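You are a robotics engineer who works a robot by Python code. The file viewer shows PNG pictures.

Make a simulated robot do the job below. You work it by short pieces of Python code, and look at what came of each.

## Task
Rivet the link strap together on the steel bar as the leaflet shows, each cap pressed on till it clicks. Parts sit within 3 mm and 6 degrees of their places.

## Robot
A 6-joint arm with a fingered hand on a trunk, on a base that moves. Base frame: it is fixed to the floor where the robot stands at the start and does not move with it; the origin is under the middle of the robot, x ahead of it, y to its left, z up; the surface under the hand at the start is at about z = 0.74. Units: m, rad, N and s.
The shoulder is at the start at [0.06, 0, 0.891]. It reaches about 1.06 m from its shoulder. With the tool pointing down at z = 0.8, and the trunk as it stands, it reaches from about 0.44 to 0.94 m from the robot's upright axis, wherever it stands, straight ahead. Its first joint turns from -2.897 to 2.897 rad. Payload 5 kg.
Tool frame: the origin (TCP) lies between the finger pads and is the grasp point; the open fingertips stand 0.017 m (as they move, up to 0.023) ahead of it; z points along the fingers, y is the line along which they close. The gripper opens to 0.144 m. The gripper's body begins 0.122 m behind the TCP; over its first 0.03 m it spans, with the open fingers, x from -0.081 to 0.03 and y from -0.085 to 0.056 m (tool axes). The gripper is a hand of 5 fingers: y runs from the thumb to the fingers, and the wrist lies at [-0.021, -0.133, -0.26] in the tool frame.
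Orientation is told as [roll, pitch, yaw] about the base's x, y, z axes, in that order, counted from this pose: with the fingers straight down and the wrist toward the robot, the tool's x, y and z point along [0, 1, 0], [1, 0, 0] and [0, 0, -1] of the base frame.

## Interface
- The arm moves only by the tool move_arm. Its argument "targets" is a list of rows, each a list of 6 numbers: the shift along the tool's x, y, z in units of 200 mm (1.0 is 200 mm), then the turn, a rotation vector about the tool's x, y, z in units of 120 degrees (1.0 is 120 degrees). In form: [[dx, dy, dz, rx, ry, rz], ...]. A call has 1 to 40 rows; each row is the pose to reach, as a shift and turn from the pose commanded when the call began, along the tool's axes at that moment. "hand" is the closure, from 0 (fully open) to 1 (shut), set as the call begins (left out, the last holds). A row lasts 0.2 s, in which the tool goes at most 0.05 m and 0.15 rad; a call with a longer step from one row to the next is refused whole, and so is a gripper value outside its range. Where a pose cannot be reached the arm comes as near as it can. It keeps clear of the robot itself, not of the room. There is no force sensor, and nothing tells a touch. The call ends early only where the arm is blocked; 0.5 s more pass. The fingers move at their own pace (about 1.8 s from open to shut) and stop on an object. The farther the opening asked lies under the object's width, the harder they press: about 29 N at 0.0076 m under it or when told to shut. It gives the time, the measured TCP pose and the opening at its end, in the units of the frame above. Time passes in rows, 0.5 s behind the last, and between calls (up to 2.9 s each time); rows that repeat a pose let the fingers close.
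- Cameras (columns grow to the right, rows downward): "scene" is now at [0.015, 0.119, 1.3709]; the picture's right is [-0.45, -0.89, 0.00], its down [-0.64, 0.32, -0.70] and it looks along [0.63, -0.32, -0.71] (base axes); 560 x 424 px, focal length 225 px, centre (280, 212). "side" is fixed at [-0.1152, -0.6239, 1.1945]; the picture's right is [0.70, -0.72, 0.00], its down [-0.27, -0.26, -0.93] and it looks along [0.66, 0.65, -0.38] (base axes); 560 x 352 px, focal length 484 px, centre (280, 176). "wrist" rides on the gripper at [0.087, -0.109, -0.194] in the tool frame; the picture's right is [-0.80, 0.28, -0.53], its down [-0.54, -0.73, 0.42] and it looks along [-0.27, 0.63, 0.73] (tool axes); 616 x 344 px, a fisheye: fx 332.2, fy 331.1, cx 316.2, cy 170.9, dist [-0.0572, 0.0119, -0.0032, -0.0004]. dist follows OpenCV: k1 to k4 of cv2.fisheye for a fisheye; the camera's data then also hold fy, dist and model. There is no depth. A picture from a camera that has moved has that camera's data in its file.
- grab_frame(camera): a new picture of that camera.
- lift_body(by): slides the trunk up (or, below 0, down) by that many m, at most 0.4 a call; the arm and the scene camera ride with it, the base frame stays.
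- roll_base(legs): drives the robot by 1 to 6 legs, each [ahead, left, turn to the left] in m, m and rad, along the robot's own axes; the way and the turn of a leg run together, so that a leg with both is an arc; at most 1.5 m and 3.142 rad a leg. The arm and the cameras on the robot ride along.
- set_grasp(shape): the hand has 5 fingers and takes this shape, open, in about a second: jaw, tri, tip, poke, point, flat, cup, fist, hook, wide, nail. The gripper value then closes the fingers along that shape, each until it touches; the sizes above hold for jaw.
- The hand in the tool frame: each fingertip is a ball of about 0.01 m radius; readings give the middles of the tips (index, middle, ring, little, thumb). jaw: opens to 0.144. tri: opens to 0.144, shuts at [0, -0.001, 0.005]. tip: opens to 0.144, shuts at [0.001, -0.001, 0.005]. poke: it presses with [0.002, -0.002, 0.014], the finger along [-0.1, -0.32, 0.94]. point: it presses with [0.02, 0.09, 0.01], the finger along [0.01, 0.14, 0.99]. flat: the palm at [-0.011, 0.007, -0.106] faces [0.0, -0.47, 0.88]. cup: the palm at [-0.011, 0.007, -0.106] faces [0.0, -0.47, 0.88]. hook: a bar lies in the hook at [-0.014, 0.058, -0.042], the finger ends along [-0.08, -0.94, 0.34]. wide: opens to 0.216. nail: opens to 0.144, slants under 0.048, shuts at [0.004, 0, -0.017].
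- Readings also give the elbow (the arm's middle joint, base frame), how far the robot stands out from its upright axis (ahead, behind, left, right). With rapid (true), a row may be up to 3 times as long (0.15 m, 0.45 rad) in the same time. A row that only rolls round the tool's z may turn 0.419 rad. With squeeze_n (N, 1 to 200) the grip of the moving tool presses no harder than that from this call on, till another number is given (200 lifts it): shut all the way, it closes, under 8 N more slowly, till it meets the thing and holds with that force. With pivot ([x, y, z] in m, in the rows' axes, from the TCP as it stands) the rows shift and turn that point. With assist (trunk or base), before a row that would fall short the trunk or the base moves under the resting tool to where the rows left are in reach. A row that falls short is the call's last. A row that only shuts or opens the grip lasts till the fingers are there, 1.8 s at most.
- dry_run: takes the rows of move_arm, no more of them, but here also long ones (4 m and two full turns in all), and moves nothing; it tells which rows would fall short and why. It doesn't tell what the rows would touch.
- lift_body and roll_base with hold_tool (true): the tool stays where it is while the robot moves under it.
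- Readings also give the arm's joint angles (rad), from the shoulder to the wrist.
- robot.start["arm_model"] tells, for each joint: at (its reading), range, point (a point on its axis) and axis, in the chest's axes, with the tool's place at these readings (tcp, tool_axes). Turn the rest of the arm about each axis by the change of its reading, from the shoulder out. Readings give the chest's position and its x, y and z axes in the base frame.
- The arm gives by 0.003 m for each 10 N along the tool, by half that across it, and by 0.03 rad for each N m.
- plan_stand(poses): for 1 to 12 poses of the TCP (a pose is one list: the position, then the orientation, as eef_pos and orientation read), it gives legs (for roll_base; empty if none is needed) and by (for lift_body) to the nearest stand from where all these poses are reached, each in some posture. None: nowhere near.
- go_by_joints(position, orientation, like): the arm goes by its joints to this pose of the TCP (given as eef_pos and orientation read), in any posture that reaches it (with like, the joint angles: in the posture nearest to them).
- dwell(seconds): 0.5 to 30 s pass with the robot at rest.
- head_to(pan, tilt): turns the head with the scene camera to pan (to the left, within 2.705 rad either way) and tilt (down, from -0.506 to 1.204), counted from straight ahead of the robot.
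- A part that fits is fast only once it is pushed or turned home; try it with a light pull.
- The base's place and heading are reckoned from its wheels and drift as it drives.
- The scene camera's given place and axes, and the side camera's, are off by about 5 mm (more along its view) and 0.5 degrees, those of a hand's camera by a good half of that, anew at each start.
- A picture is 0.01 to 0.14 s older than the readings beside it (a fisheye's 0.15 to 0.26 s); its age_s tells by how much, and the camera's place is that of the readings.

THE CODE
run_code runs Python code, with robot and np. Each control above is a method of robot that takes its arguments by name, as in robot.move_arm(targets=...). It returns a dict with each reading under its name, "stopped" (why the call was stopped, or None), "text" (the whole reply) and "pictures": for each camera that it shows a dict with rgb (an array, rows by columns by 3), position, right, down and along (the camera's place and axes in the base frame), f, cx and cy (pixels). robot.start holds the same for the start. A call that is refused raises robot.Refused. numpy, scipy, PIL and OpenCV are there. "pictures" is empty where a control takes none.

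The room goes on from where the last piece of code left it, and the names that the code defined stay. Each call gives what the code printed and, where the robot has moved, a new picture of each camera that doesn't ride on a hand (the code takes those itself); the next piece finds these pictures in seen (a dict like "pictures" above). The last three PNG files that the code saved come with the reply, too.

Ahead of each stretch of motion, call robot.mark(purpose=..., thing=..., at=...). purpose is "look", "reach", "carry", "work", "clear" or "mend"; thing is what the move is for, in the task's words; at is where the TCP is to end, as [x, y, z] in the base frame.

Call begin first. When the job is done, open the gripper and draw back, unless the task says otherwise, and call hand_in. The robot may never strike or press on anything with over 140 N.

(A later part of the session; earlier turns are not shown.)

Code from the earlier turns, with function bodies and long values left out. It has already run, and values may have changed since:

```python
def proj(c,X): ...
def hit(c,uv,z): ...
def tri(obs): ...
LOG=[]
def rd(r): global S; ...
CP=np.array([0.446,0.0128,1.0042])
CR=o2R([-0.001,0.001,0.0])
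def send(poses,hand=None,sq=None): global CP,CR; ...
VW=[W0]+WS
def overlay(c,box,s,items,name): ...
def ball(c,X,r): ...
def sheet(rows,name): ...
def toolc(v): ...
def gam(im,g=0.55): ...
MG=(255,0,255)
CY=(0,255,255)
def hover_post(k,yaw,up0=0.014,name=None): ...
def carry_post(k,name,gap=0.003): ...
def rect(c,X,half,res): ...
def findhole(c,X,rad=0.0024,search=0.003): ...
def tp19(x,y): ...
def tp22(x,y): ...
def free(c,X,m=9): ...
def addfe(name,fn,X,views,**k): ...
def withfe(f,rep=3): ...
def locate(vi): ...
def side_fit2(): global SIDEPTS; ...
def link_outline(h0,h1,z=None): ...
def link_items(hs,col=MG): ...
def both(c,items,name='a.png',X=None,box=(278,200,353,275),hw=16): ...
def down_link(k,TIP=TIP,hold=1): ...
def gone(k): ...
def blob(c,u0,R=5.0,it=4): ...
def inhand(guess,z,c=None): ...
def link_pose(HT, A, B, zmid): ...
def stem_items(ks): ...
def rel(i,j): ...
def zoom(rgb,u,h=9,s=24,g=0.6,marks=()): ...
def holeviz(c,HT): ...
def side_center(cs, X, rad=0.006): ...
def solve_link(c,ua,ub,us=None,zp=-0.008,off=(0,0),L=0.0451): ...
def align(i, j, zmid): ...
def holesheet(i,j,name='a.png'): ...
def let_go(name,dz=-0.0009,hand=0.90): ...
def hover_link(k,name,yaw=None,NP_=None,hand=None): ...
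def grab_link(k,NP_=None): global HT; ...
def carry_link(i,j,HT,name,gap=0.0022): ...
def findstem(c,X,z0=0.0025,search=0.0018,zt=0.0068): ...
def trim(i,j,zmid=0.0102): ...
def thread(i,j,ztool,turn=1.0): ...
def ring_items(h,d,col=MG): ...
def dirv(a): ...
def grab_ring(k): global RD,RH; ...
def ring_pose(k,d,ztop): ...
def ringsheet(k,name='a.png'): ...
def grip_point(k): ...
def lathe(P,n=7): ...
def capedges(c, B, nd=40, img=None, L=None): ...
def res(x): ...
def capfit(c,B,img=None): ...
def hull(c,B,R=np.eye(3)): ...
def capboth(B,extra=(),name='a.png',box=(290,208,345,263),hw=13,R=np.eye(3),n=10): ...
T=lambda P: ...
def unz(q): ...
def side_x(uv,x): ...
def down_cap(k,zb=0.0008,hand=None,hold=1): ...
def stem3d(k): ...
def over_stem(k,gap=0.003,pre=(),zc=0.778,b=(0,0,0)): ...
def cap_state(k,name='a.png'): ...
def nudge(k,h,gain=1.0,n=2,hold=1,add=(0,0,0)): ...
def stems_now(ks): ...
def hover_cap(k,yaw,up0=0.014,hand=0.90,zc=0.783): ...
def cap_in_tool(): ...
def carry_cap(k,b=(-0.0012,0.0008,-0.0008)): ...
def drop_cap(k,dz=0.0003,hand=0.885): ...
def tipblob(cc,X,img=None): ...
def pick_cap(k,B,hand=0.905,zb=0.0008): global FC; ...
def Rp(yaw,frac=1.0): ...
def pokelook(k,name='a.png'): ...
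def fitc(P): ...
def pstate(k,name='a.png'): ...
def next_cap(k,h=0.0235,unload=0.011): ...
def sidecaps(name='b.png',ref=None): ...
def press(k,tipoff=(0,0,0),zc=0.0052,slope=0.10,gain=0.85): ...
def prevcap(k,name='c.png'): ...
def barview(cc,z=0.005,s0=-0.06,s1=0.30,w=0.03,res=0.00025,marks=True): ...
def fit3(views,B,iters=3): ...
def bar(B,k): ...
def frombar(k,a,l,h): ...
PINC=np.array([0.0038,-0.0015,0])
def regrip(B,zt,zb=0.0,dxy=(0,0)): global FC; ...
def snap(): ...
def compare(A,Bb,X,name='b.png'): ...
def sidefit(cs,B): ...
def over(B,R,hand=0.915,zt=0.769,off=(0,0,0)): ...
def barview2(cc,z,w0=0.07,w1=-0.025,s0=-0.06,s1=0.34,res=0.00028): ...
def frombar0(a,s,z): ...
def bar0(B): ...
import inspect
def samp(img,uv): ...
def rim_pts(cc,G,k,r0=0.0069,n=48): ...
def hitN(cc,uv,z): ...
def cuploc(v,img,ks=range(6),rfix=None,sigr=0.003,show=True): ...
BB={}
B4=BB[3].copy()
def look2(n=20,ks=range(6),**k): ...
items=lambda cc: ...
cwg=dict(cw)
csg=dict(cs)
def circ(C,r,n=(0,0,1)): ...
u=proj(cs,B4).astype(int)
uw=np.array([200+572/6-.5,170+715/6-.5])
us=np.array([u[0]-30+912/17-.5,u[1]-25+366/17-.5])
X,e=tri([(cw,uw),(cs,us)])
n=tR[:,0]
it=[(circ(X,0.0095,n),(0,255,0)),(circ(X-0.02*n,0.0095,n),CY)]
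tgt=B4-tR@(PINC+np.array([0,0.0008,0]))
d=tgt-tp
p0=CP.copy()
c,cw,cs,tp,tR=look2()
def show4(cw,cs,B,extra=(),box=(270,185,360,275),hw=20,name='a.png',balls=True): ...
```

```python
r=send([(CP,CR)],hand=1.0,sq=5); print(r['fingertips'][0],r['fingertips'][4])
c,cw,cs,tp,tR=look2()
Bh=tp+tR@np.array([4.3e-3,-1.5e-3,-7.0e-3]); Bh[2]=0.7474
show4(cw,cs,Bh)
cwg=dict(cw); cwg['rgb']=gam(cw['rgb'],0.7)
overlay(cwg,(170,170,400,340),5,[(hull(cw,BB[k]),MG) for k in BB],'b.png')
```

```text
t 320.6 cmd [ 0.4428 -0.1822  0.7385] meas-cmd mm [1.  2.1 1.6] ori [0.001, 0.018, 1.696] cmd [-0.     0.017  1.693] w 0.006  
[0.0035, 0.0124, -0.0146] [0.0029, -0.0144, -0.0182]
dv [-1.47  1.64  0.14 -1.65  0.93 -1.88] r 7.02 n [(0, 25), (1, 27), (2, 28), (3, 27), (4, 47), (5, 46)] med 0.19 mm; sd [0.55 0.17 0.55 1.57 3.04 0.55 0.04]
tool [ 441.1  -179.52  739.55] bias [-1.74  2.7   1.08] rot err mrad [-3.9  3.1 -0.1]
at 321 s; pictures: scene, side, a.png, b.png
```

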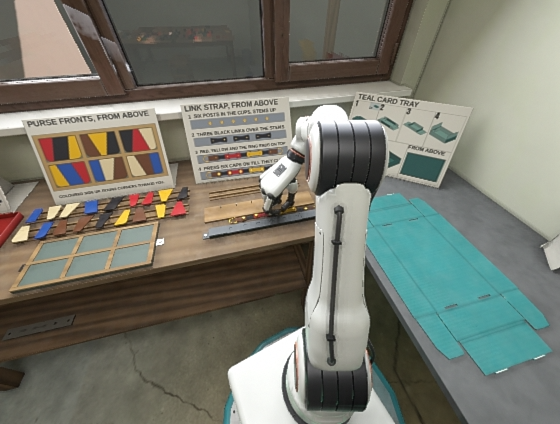

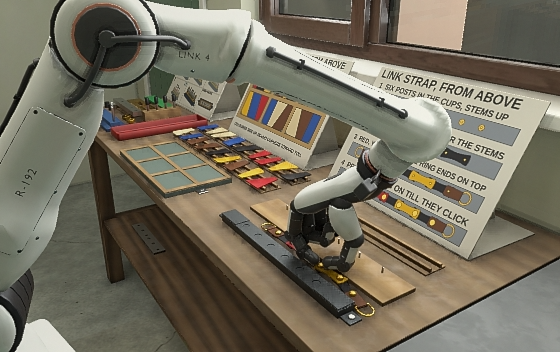

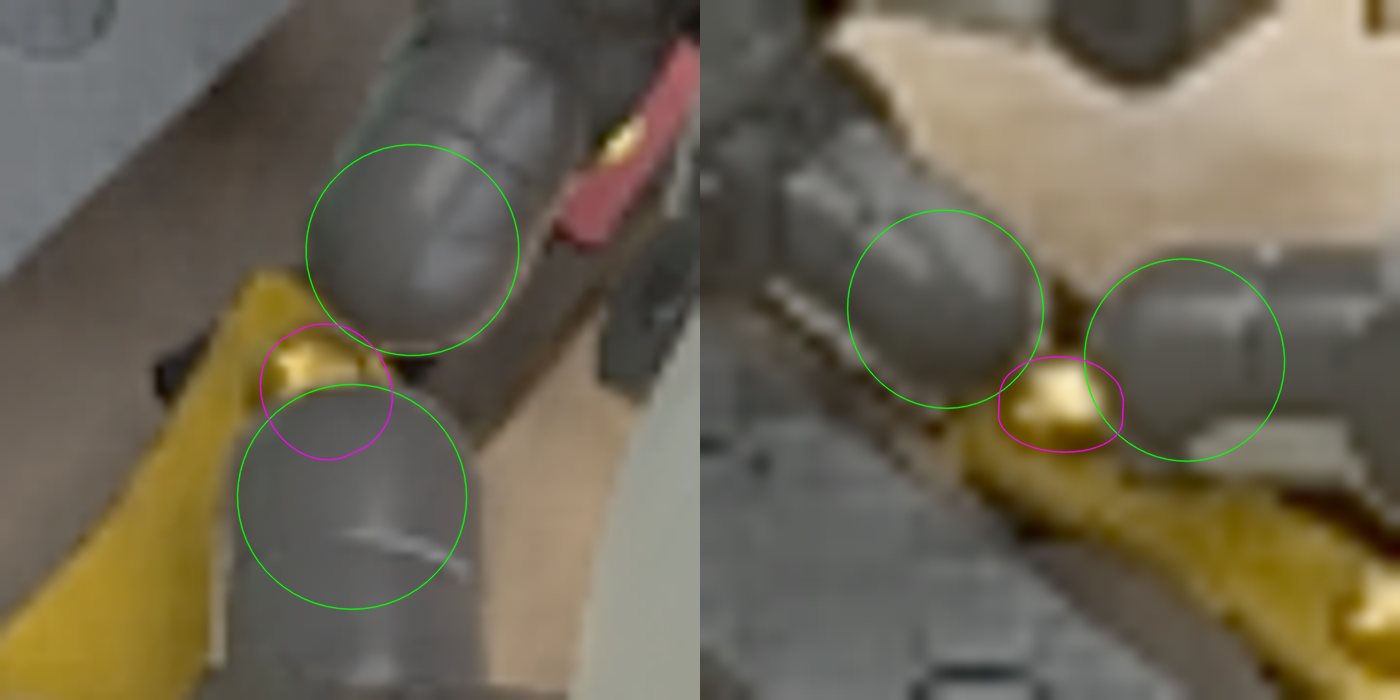

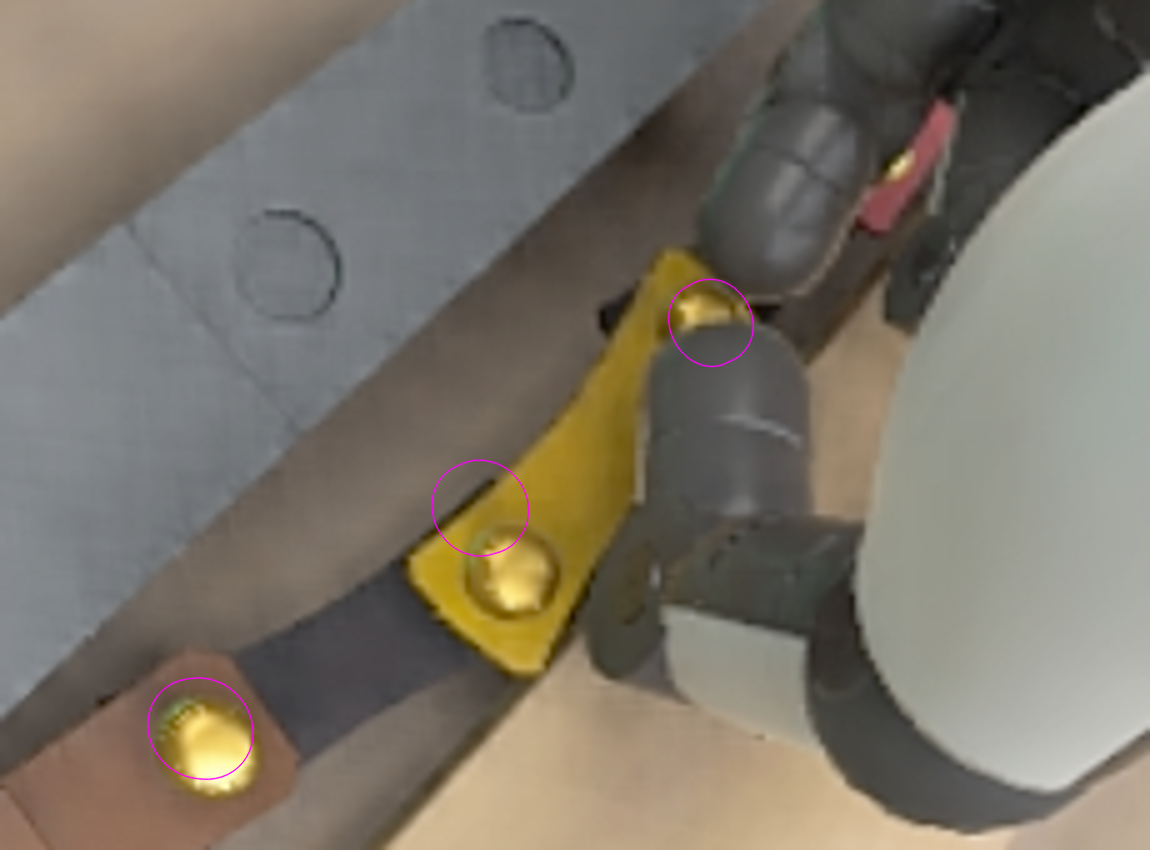

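```python
for r in LOG:
    if 'fingertips' in r and r['width']<0.0135 and r['fingertips'][1][2]<-0.06:
        print(r['t'],r['width'],r['fingertips'][0],r['fingertips'][4],r['eef_pos'][2])
for k,(a,s) in {3:(42,181),4:(47,225.5),5:(35.5,270)}.items():
    B=frombar0(a,s,0.7474); B1=fit3([(cw,1),(cs,1)],B); print(k+1,bar0(B1))
sheet([[barview2(cw,0.7474)],[barview2(cs,0.7474)]],'a.png')
```

```text
1 [0.0067, 0.0084, -0.0156] [0.0041, -0.0107, -0.0187] 0.7526
38.7 0.0134 [0.0052, 0.0164, -0.0156] [0.0028, -0.0186, -0.0188] 0.7512
43.0 0.0002 [0.0047, 0.0089, -0.016] [0.0028, -0.0112, -0.0178] 0.7449
45.1 0.0002 [0.0051, 0.0083, -0.0147] [0.0031, -0.0105, -0.0177] 0.7551
45.8 0.0002 [0.0051, 0.0083, -0.0147] [0.0031, -0.0105, -0.0177] 0.7537
47.3 0.0119 [0.0042, 0.0173, -0.0147] [0.0033, -0.0179, -0.0183] 0.7536
49.8 0.0123 [0.0042, 0.0173, -0.0147] [0.0033, -0.0179, -0.0183] 0.7705
50.3 0.0123 [0.0042, 0.0173, -0.0147] [0.0033, -0.0179, -0.0183] 0.7706
51.4 0.0123 [0.0042, 0.0173, -0.0147] [0.0033, -0.0179, -0.0183] 0.7452
52.5 0.0 [0.0046, 0.0081, -0.0162] [0.0031, -0.0121, -0.018] 0.7457
55.0 0.0 [0.0054, 0.0082, -0.0144] [0.0032, -0.011, -0.0186] 0.755
55.5 0.0 [0.0054, 0.0082, -0.0144] [0.0032, -0.011, -0.0186] 0.7541
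62.0 0.0002 [0.0044, 0.0083, -0.0162] [0.0032, -0.011, -0.0189] 0.7458
64.3 0.0002 [0.0044, 0.0083, -0.0162] [0.003, -0.0114, -0.0172] 0.7581
65.2 0.0002 [0.0044, 0.0083, -0.0162] [0.003, -0.0114, -0.0172] 0.7534
66.7 0.0134 [0.0038, 0.0175, -0.016] [0.003, -0.017, -0.0179] 0.7535
68.8 0.0134 [0.0038, 0.0175, -0.016] [0.003, -0.017, -0.0179] 0.8286
75.2 0.0101 [0.0012, 0.0129, 0.0063] [0.0004, -0.0166, 0.0044] 0.7631
76.9 0.0 [0.0022, 0.0073, 0.0055] [0.0009, -0.0108, 0.0036] 0.7888
82.5 0.0073 [0.0038, 0.014, -0.0158] [0.0028, -0.0143, -0.0184] 0.7466
84.1 0.0069 [0.0037, 0.014, -0.0152] [0.0028, -0.0143, -0.0184] 0.7708
87.4 0.0078 [0.0052, 0.0139, -0.0168] [0.0042, -0.0152, -0.0187] 0.7607
88.2 0.0078 [0.0052, 0.0139, -0.0168] [0.0042, -0.0152, -0.0187] 0.7596
89.5 0.0073 [0.0042, 0.0133, -0.0159] [0.0042, -0.0152, -0.0187] 0.7521
96.8 0.0075 [0.0053, 0.0138, -0.0145] [0.003, -0.0167, -0.0184] 0.7464
101.4 0.0074 [0.0037, 0.0134, -0.0146] [0.003, -0.0167, -0.0184] 0.7604
103.0 0.0074 [0.0037, 0.0134, -0.0146] [0.003, -0.0167, -0.0184] 0.7523
104.3 0.0108 [0.0043, 0.0161, -0.0151] [0.0035, -0.0176, -0.0173] 0.7523
108.5 0.0108 [0.0043, 0.0161, -0.0151] [0.0035, -0.0176, -0.0173] 0.768
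109.5 0.0108 [0.0043, 0.0161, -0.0151] [0.0035, -0.0176, -0.0173] 0.7456
110.6 0.0071 [0.0038, 0.0146, -0.0146] [0.0031, -0.0163, -0.0172] 0.7456
115.0 0.0062 [0.0038, 0.0146, -0.0146] [0.0031, -0.0149, -0.0176] 0.7585
116.1 0.0063 [0.0038, 0.0146, -0.0146] [0.0036, -0.0145, -0.0175] 0.7591
117.4 0.0073 [0.0038, 0.0146, -0.0146] [0.0044, -0.0148, -0.018] 0.7517
118.3 0.0098 [0.0032, 0.0147, -0.0154] [0.0036, -0.0171, -0.0183] 0.7513
122.7 0.0127 [0.0035, 0.0167, -0.0162] [0.0036, -0.0171, -0.0183] 0.7667
123.7 0.0127 [0.0035, 0.0167, -0.0162] [0.0036, -0.0171, -0.0183] 0.746
124.8 0.0086 [0.0043, 0.0148, -0.0155] [0.0028, -0.0159, -0.0182] 0.746
128.5 0.008 [0.0041, 0.0147, -0.0149] [0.0028, -0.0159, -0.0182] 0.7605
129.4 0.008 [0.0041, 0.0147, -0.0149] [0.0028, -0.0159, -0.0182] 0.7583
130.8 0.008 [0.0041, 0.0147, -0.0149] [0.0027, -0.015, -0.0177] 0.753
138.1 0.0079 [0.0049, 0.0142, -0.0166] [0.0034, -0.0151, -0.0192] 0.7457
142.0 0.0066 [0.0049, 0.0142, -0.0166] [0.0034, -0.0151, -0.0192] 0.7592
143.6 0.0066 [0.0049, 0.0142, -0.0166] [0.0034, -0.0151, -0.0192] 0.7542
144.5 0.0104 [0.0039, 0.0163, -0.0151] [0.0035, -0.0177, -0.0173] 0.7539
150.5 0.0114 [0.0039, 0.016, -0.0156] [0.0032, -0.0183, -0.0172] 0.7462
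151.8 0.011 [0.005, 0.0156, -0.0152] [0.0029, -0.0186, -0.018] 0.7667
155.3 0.011 [0.005, 0.0156, -0.0152] [0.0029, -0.0186, -0.018] 0.761
157.1 0.0112 [0.0038, 0.0149, -0.0159] [0.0032, -0.0179, -0.0175] 0.756
165.3 0.0123 [0.0049, 0.0159, -0.0162] [0.0028, -0.0197, -0.0177] 0.7463
166.5 0.0122 [0.0049, 0.0159, -0.0162] [0.0028, -0.0197, -0.0177] 0.7699
170.5 0.0111 [0.0041, 0.0155, -0.0145] [0.0029, -0.0185, -0.0173] 0.7617
171.1 0.0111 [0.0041, 0.0155, -0.0145] [0.0029, -0.0185, -0.0173] 0.7594
172.2 0.0112 [0.0041, 0.0155, -0.0145] [0.0029, -0.0185, -0.0173] 0.7541
179.6 0.0033 [0.0049, 0.0108, -0.0148] [0.0028, -0.014, -0.0184] 0.7447
180.8 0.0 [0.0044, 0.0076, -0.0167] [0.0033, -0.011, -0.0193] 0.7661
182.9 0.0046 [0.0046, 0.0129, -0.0161] [0.0033, -0.0143, -0.0168] 0.7427
184.2 0.0049 [0.0044, 0.0126, -0.0162] [0.0032, -0.0131, -0.0175] 0.764
186.4 0.0048 [0.0044, 0.0126, -0.0162] [0.0032, -0.0131, -0.0175] 0.7601
187.1 0.0048 [0.0044, 0.0126, -0.0162] [0.0032, -0.0131, -0.0175] 0.7573
187.6 0.0048 [0.0044, 0.0126, -0.0162] [0.0032, -0.0131, -0.0175] 0.7573
188.5 0.0048 [0.0044, 0.0126, -0.0162] [0.0032, -0.0131, -0.0175] 0.756
189.6 0.0058 [0.0053, 0.0125, -0.0171] [0.0032, -0.0131, -0.0175] 0.7535
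195.4 0.0051 [0.0049, 0.0124, -0.0154] [0.0028, -0.0138, -0.0185] 0.742
197.7 0.0045 [0.0049, 0.0124, -0.0154] [0.0028, -0.0138, -0.0185] 0.7584
199.0 0.0052 [0.0048, 0.0112, -0.0161] [0.0028, -0.0138, -0.0185] 0.755
205.3 0.0127 [0.0044, 0.0173, -0.0147] [0.0031, -0.0176, -0.0173] 0.7409
206.0 0.0013 [0.0048, 0.0121, -0.0141] [0.0035, -0.0138, -0.0177] 0.7426
209.2 0.0015 [0.0047, 0.0102, -0.0145] [0.0027, -0.0147, -0.017] 0.7616
210.3 0.0015 [0.0047, 0.0102, -0.0145] [0.0027, -0.0147, -0.017] 0.7588
211.5 0.0016 [0.0047, 0.0102, -0.0145] [0.0027, -0.0147, -0.017] 0.7553
217.5 0.0134 [0.0038, 0.0171, -0.0156] [0.0028, -0.0187, -0.0187] 0.7412
218.8 0.004 [0.0046, 0.0116, -0.0151] [0.0031, -0.0133, -0.0178] 0.7417
221.3 0.0036 [0.0057, 0.0114, -0.0147] [0.0035, -0.0135, -0.0178] 0.7594
222.1 0.0035 [0.0057, 0.0114, -0.0147] [0.0035, -0.0135, -0.0178] 0.7591
223.6 0.0038 [0.0046, 0.012, -0.0153] [0.003, -0.0147, -0.0166] 0.7568
230.0 0.0028 [0.0045, 0.0124, -0.0143] [0.0031, -0.0145, -0.0173] 0.7423
234.0 0.0019 [0.0045, 0.0124, -0.0143] [0.0031, -0.0145, -0.0173] 0.7626
234.9 0.0025 [0.0045, 0.0124, -0.0143] [0.0031, -0.0145, -0.0173] 0.7584
236.7 0.0029 [0.0056, 0.0113, -0.0157] [0.0044, -0.0131, -0.0179] 0.7551
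243.1 0.0134 [0.005, 0.016, -0.017] [0.0041, -0.0176, -0.0188] 0.7413
243.8 0.0045 [0.0048, 0.013, -0.016] [0.0034, -0.0131, -0.017] 0.7419
246.5 0.0054 [0.0048, 0.013, -0.016] [0.0033, -0.0136, -0.0178] 0.7594
248.1 0.0061 [0.0048, 0.013, -0.016] [0.0033, -0.0136, -0.0178] 0.7559
253.9 0.0 [0.0034, 0.0, 0.0036] [0.0099, -0.0035, -0.0579] 0.7844
255.4 0.0 [0.0031, -0.0012, 0.0043] [0.0099, -0.0035, -0.0579] 0.7761
256.5 0.0 [0.0043, -0.0018, 0.003] [0.0081, -0.0045, -0.0579] 0.776
258.4 0.0 [0.002, 0.0005, 0.0038] [0.009, -0.0042, -0.0583] 0.783
260.7 0.0 [0.0038, -0.0024, 0.0035] [0.0074, -0.0041, -0.0591] 0.7761
262.6 0.0 [0.0026, 0.0016, 0.0044] [0.0074, -0.0041, -0.0591] 0.7829
264.5 0.0 [0.0043, -0.0018, 0.0037] [0.0074, -0.0041, -0.0591] 0.7766
266.4 0.0 [0.0042, -0.0022, 0.0034] [0.0079, -0.0055, -0.0586] 0.7859
268.3 0.0 [0.0041, -0.0007, 0.0037] [0.0086, -0.0037, -0.0575] 0.7757
270.4 0.0 [0.0032, 0.0001, 0.0037] [0.0086, -0.0037, -0.0575] 0.7833
272.6 0.0 [0.0032, 0.0001, 0.0037] [0.0086, -0.0037, -0.0575] 0.7764
275.4 0.0 [0.0044, -0.0015, 0.0033] [0.0081, -0.0048, -0.0583] 0.7831
276.6 0.0 [0.0044, -0.0015, 0.0033] [0.0081, -0.0048, -0.0583] 0.8037
290.3 0.0133 [0.0042, 0.0163, -0.0156] [0.0031, -0.0187, -0.0178] 0.768
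291.4 0.0101 [0.0051, 0.0151, -0.0165] [0.0028, -0.0167, -0.0177] 0.7572
292.6 0.0041 [0.0047, 0.0114, -0.016] [0.0031, -0.0141, -0.0184] 0.7577
297.5 0.0027 [0.0046, 0.0119, -0.0148] [0.0031, -0.0141, -0.0184] 0.7593
298.9 0.002 [0.0046, 0.0119, -0.0148] [0.0042, -0.0126, -0.0177] 0.7603
300.5 0.002 [0.0046, 0.0119, -0.0148] [0.0042, -0.0126, -0.0177] 0.7591
301.6 0.0022 [0.0057, 0.011, -0.015] [0.0042, -0.0126, -0.0177] 0.7566
305.3 0.0103 [0.0053, 0.0172, -0.0159] [0.0033, -0.0157, -0.0179] 0.756
306.4 0.0039 [0.0049, 0.0111, -0.0162] [0.0031, -0.0137, -0.0174] 0.7563
309.6 0.0024 [0.0049, 0.0111, -0.0162] [0.0025, -0.0109, -0.0191] 0.7582
310.7 0.0011 [0.0052, 0.0096, -0.0156] [0.0027, -0.0129, -0.0178] 0.7553
318.3 0.0104 [0.0039, 0.016, -0.0165] [0.0028, -0.0171, -0.0175] 0.75
319.5 0.0111 [0.0039, 0.016, -0.0165] [0.0031, -0.0158, -0.018] 0.7405
320.6 0.006 [0.0035, 0.0124, -0.0146] [0.0029, -0.0144, -0.0182] 0.7401
4 [ 41.37 179.93 746.68]
5 [ 46.69 226.84 747.41]
6 [ 35.75 269.19 746.01]
at 321 s; pictures: a.png
```

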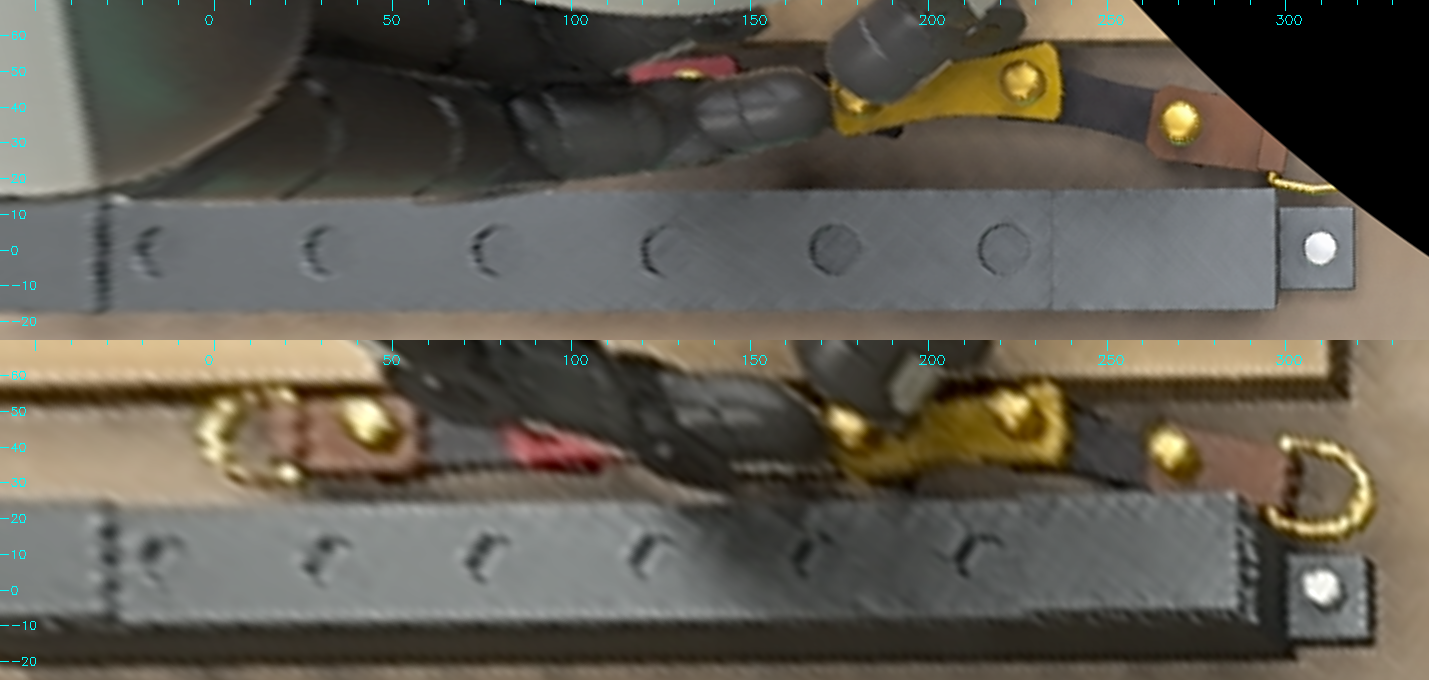

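```python
B4=frombar0(43.0,182.0,0.7474); print(np.round(tR.T@(B4-tp)*1000,2))
cwg=dict(cw); cwg['rgb']=gam(cw['rgb'],0.65)
FT=np.array(S['fingertips'])
nl=lambda y,x: np.array([tp+tR@np.array([x+dx,y,-0.0072]) for dx in (-0.004,0.004)])
overlay(cwg,(290,205,340,255),16,[(hull(cw,B4),MG),(nl(FT[0,1]-0.0068,FT[0,0]),CY),(nl(FT[4,1]+0.0068,FT[4,0]),CY)],'a.png')
overlay(cwg,(290,205,340,255),16,[],'b.png')
```

```text
[ 5.7  -3.08 -7.76]
at 321 s; pictures: a.png, b.png
```

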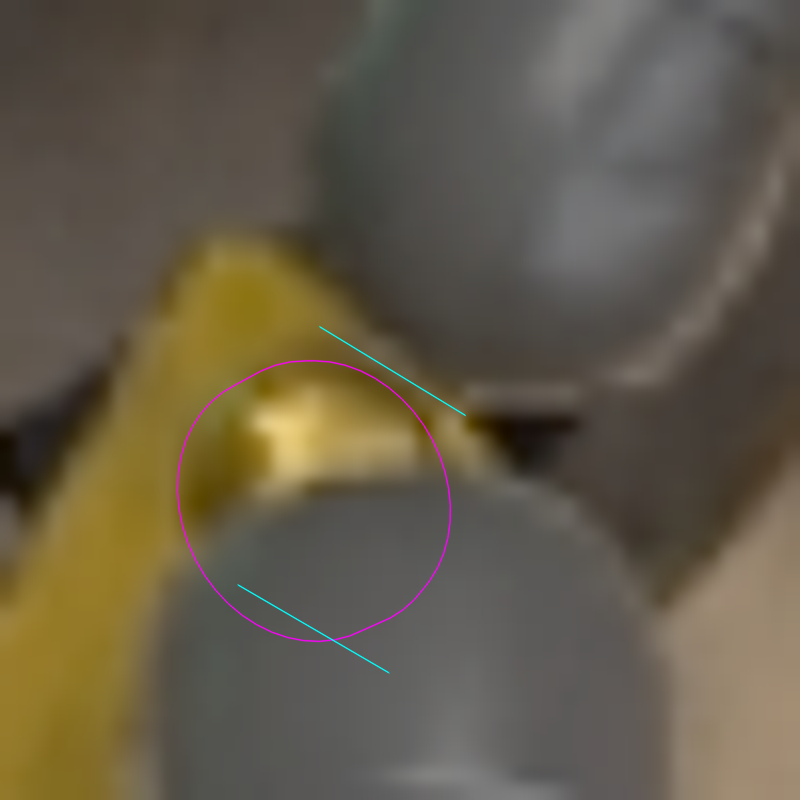

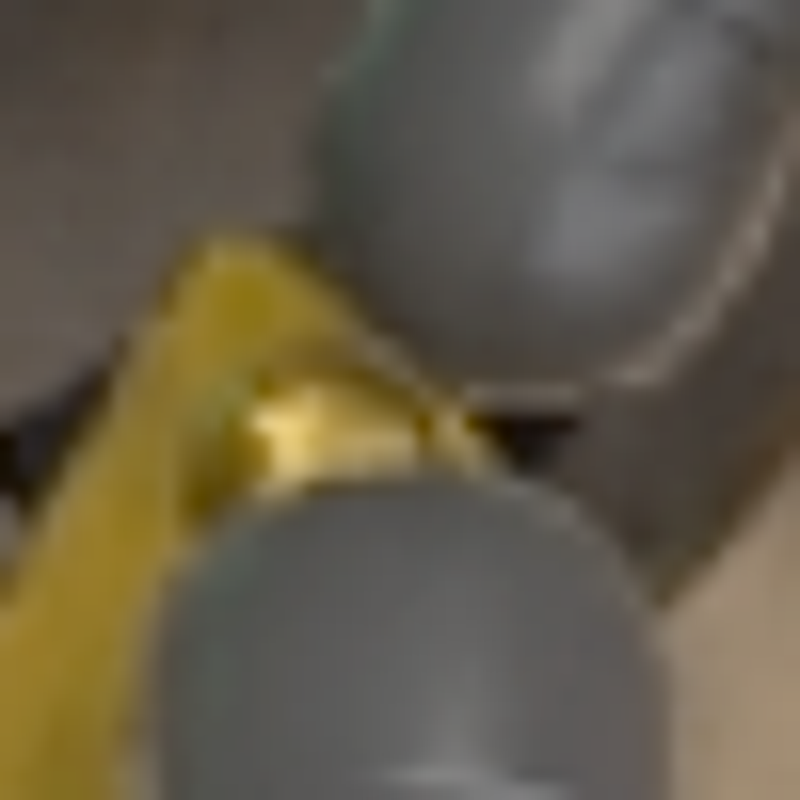

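```python
tgt=B4-tR@np.array([0.0038,0.0011,0]); tgt[2]=0.7405
d=tgt-tp; print(np.round(d*1000,2)); p0=CP.copy(); up=np.array([0,0,0.0032])
robot.mark(purpose='mend',thing='link strap',at=[float(x) for x in tgt])
r=send([(p0,CR),(p0+up,CR),(p0+up+d*[0.6,0.6,0],CR),(p0+up+d*[1,1,0],CR),(p0+d+up*0.3,CR),(p0+d,CR)],hand=0.937)
c,cw,cs,tp,tR=look2()
print('cap4 in tool',np.round(tR.T@(B4-tp)*1000,2), S['fingertips'][0],S['fingertips'][4])
def nails(tp,tR):
    FT=np.array(S['fingertips']); nl=lambda y,x: np.array([tp+tR@np.array([x+dx,y,-0.0068]) for dx in (-0.004,0.004)])
    return [(nl(FT[0,1]-0.0068,FT[0,0]),CY),(nl(FT[4,1]+0.0068,FT[4,0]),CY)]
show4(cw,cs,B4,extra=nails(tp,tR),box=(290,205,340,255),balls=False)
```

```text
[-1.36 -4.22  0.95]
t 322.2 cmd [ 0.4415 -0.1864  0.7394] meas-cmd mm [-1.8  0.7  0.3] ori [0.003, 0.018, 1.696] cmd [-0.     0.017  1.693] w 0.0089  
dv [-0.27  1.13  0.77  2.36  1.57 -0.22] r 7.0 n [(0, 26), (1, 29), (2, 30), (3, 31), (4, 45), (5, 44)] med 0.21 mm; sd [0.58 0.17 0.57 1.57 3.22 0.62 0.04]
tool [ 439.17 -184.89  739.08] bias [-2.3   1.55 -0.35] rot err mrad [-0.9  3.9  2.2]
cap4 in tool [ 3.13  2.03 -8.35] [0.0048, 0.0146, -0.0157] [0.0032, -0.0159, -0.0179]
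at 322 s; pictures: scene, side, a.png
```

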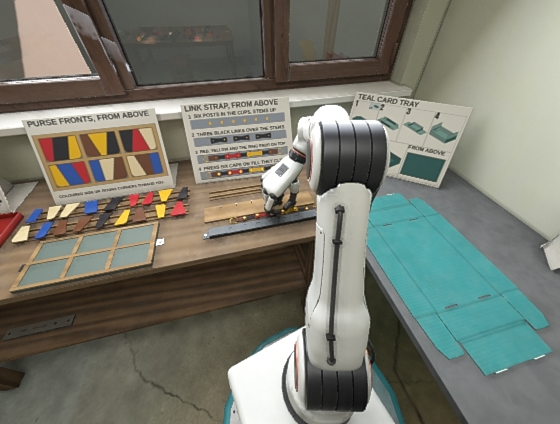

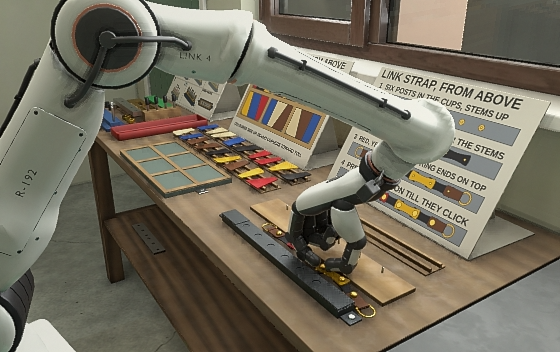

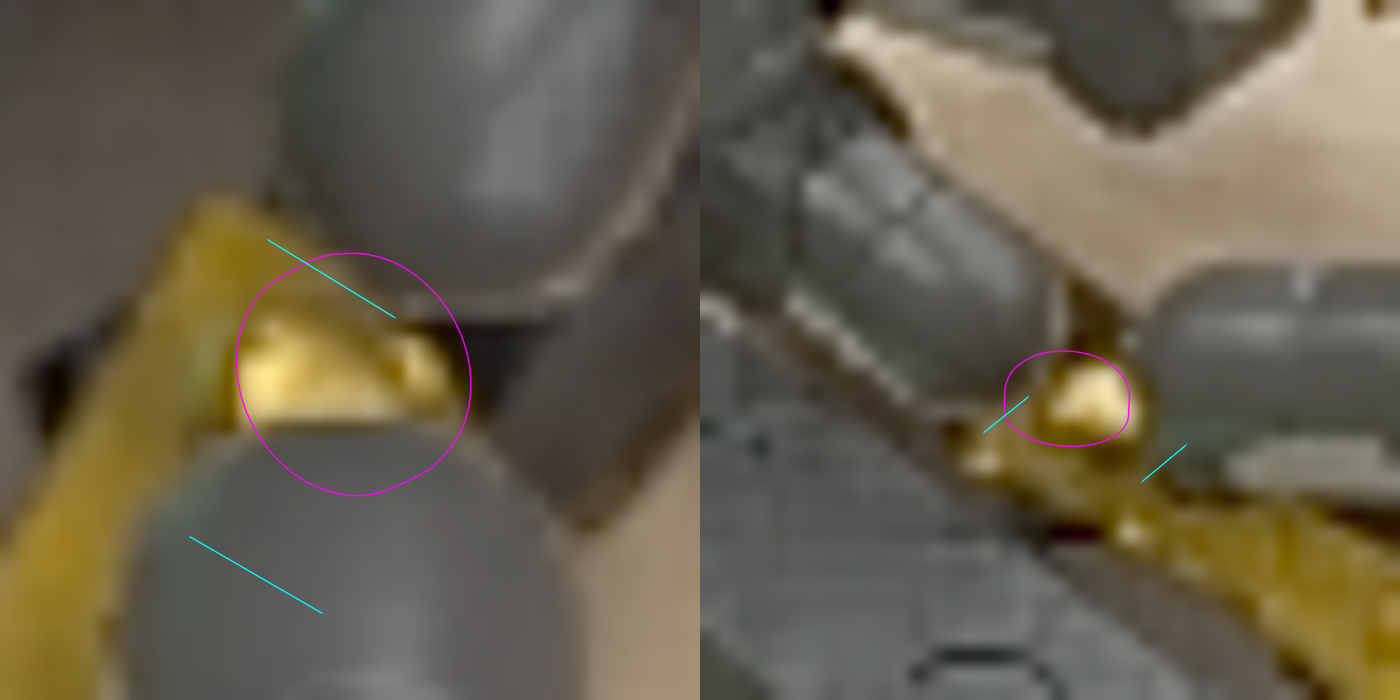

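```python
p0=CP.copy(); ey=tR[:,1]*[1,1,0]; up=np.array([0,0,0.0062])
r=send([(p0+ey*0.0012,CR),(p0+ey*0.0012+up*0.6,CR),(p0+ey*0.001+up,CR),(p0-ey*0.0005+up,CR),(p0-ey*0.0016+up,CR),(p0-ey*0.0016+up,CR)])
c,cw,cs,tp,tR=look2()
B5=fit3([(cw,1),(cs,1)],frombar0(47,229.5,0.7474)); print('cap5',bar0(B5))
B4=frombar0(43.5,184.7,0.7474)
print('cap4 in tool',np.round(tR.T@(B4-tp)*1000,2), S['fingertips'][0],S['fingertips'][4])
show4(cw,cs,B4,extra=nails(tp,tR),box=(285,205,340,260),balls=False)
sheet([[barview2(cw,0.7474)],[barview2(cs,0.7474)]],'b.png')
```

```text
t 323.5 cmd [ 0.4417 -0.188   0.7456] meas-cmd mm [ 0.2  0.3 -0.6] ori [0.001, 0.018, 1.696] cmd [-0.     0.017  1.693] w 0.008  
dv [-0.2   4.31 -0.02 -0.52  0.55 -1.83] r 7.05 n [(0, 31), (1, 31), (2, 30), (3, 33), (4, 48), (5, 46)] med 0.17 mm; sd [0.52 0.16 0.52 1.41 2.79 0.56 0.04]
tool [ 439.75 -184.94  744.38] bias [-1.92  3.09 -1.25] rot err mrad [-2.3  3.1  0. ]
cap5 [ 49.25 226.76 744.34]
cap4 in tool [ 4.13 -0.48 -3.  ] [0.0037, 0.0144, -0.0152] [0.0033, -0.0159, -0.0167]
at 324 s; pictures: scene, side, a.png, b.png
```

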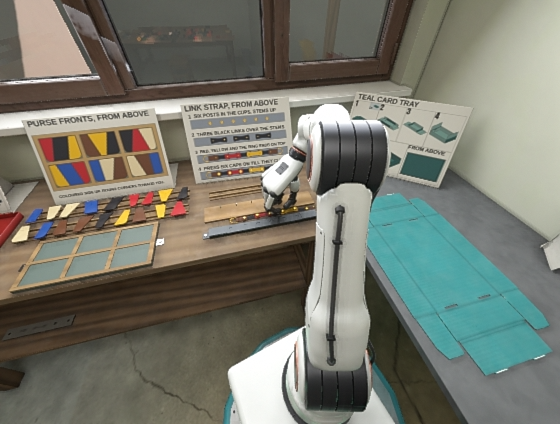

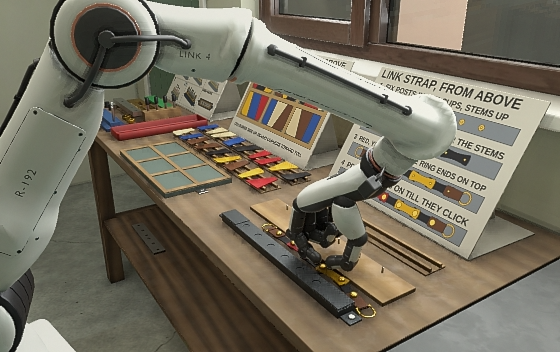

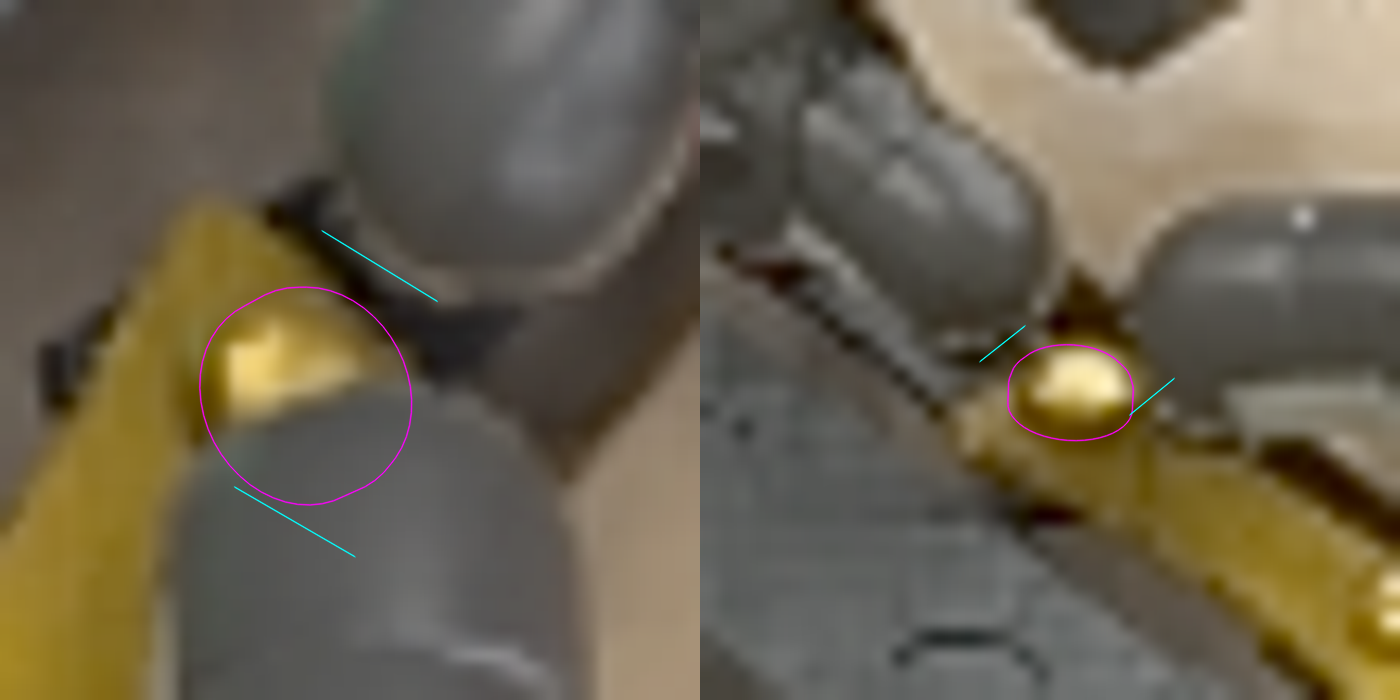

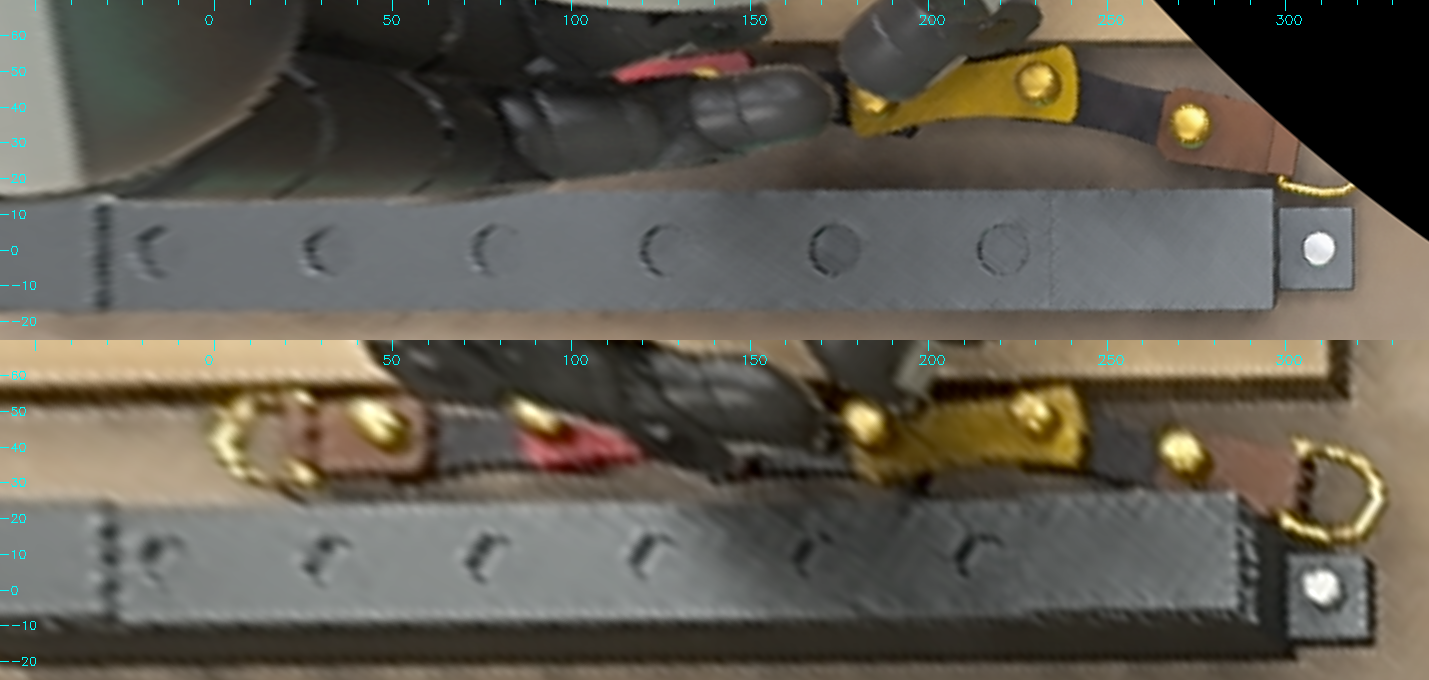

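```python
B4=frombar0(43.3,185.6,0.7474); print(np.round(tR.T@(B4-tp)*1000,2))
tgt=B4-tR@np.array([0.0038,0.0013,0]); tgt[2]=0.7403
d=tgt-tp; print(np.round(d*1000,2)); p0=CP.copy()
r=send([(p0+d*[0.7,0.7,0],CR),(p0+d*[1,1,0.1],CR),(p0+d*[1,1,0.55],CR),(p0+d,CR),(p0+d,CR)])
c,cw,cs,tp,tR=look2()
print('cap4 in tool',np.round(tR.T@(B4-tp)*1000,2), S['fingertips'][0],S['fingertips'][4])
show4(cw,cs,B4,extra=nails(tp,tR),box=(285,205,340,260),balls=False)
```

```text
[ 4.63 -1.25 -2.98]
[-0.51 -2.58 -4.08]
t 324.7 cmd [ 0.4412 -0.1906  0.7415] meas-cmd mm [-0.7 -0.7 -0.6] ori [0.003, 0.018, 1.696] cmd [-0.     0.017  1.693] w 0.0085  
dv [ 0.17  2.34  0.45  0.23 -0.39 -1.13] r 6.96 n [(0, 26), (1, 28), (2, 28), (3, 31), (4, 41), (5, 42)] med 0.19 mm; sd [0.51 0.16 0.58 1.52 2.78 0.61 0.05]
tool [ 438.63 -188.55  741.17] bias [-2.53  2.05 -0.37] rot err mrad [-1.9  3.5  1. ]
cap4 in tool [ 3.09  2.14 -6.26] [0.004, 0.0142, -0.0164] [0.0033, -0.0159, -0.0167]
at 325 s; pictures: scene, side, a.png
```

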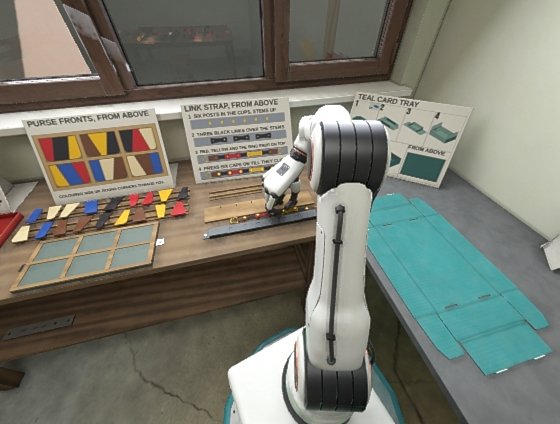

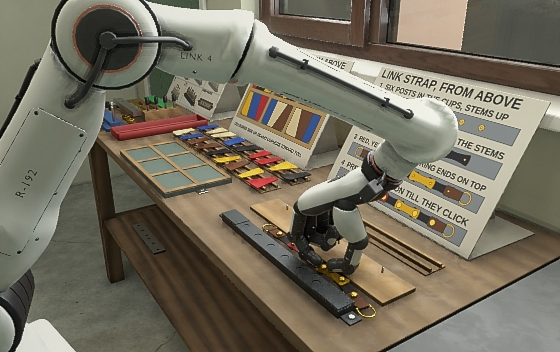

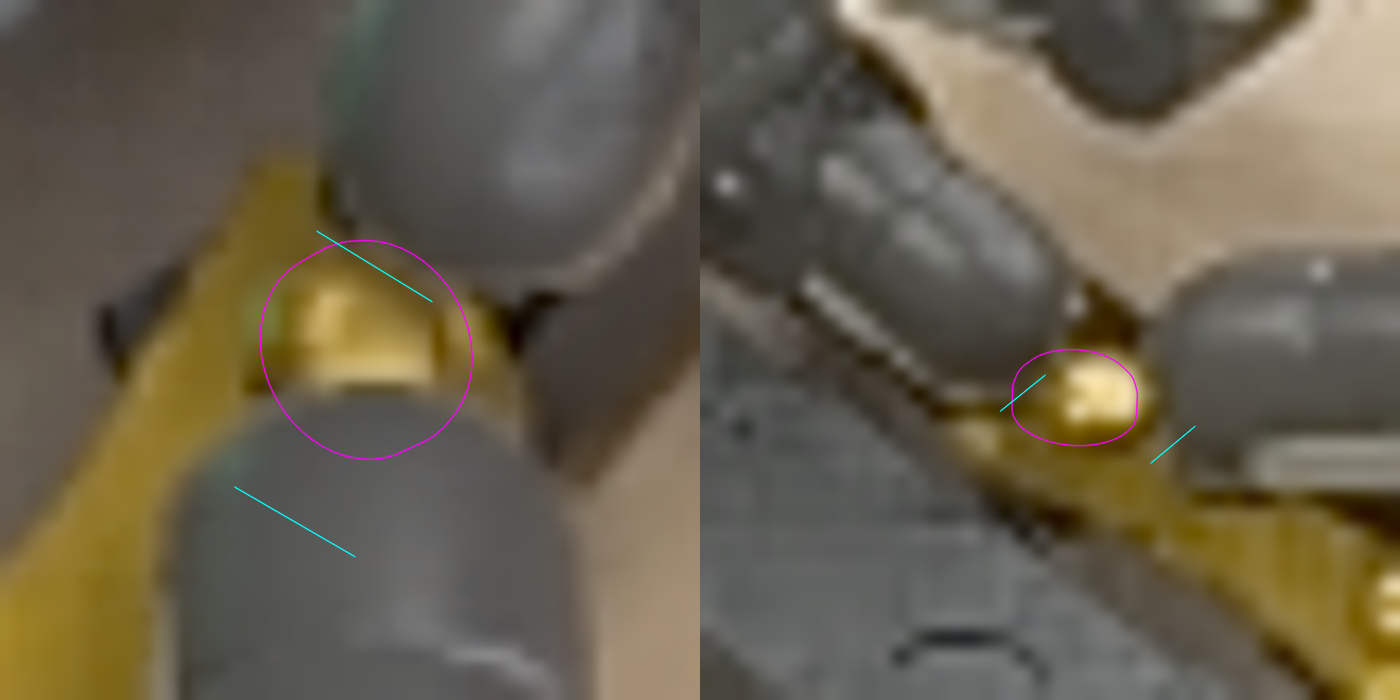

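```python
r=send([(CP+[0,0,-0.0007],CR)]*2,hand=1.0,sq=5); print(r['fingertips'][0],r['fingertips'][4])
c,cw,cs,tp,tR=look2()
Bh=tp+tR@np.array([3.8e-3,-1.5e-3,-7.0e-3]); Bh[2]=0.7474
show4(cw,cs,Bh,extra=nails(tp,tR),box=(285,205,340,260),balls=False)
sheet([[barview2(cw,0.7474)],[barview2(cs,0.7474)]],'b.png')
```

```text
t 326.1 cmd [ 0.4412 -0.1906  0.7408] meas-cmd mm [-0.7 -0.9 -0.2] ori [0.003, 0.018, 1.696] cmd [-0.     0.017  1.693] w 0.0053  
[0.0053, 0.0147, -0.0159] [0.0028, -0.0117, -0.0181]
dv [-0.03  1.53  0.34 -0.52 -0.24 -1.21] r 6.87 n [(0, 30), (1, 28), (2, 26), (3, 32), (4, 38), (5, 46)] med 0.22 mm; sd [0.51 0.17 0.59 1.52 2.75 0.56 0.05]
tool [ 438.46 -189.64  740.76] bias [-2.7   0.96 -0.08] rot err mrad [-2.7  3.5  0.7]
at 326 s; pictures: scene, side, a.png, b.png
```

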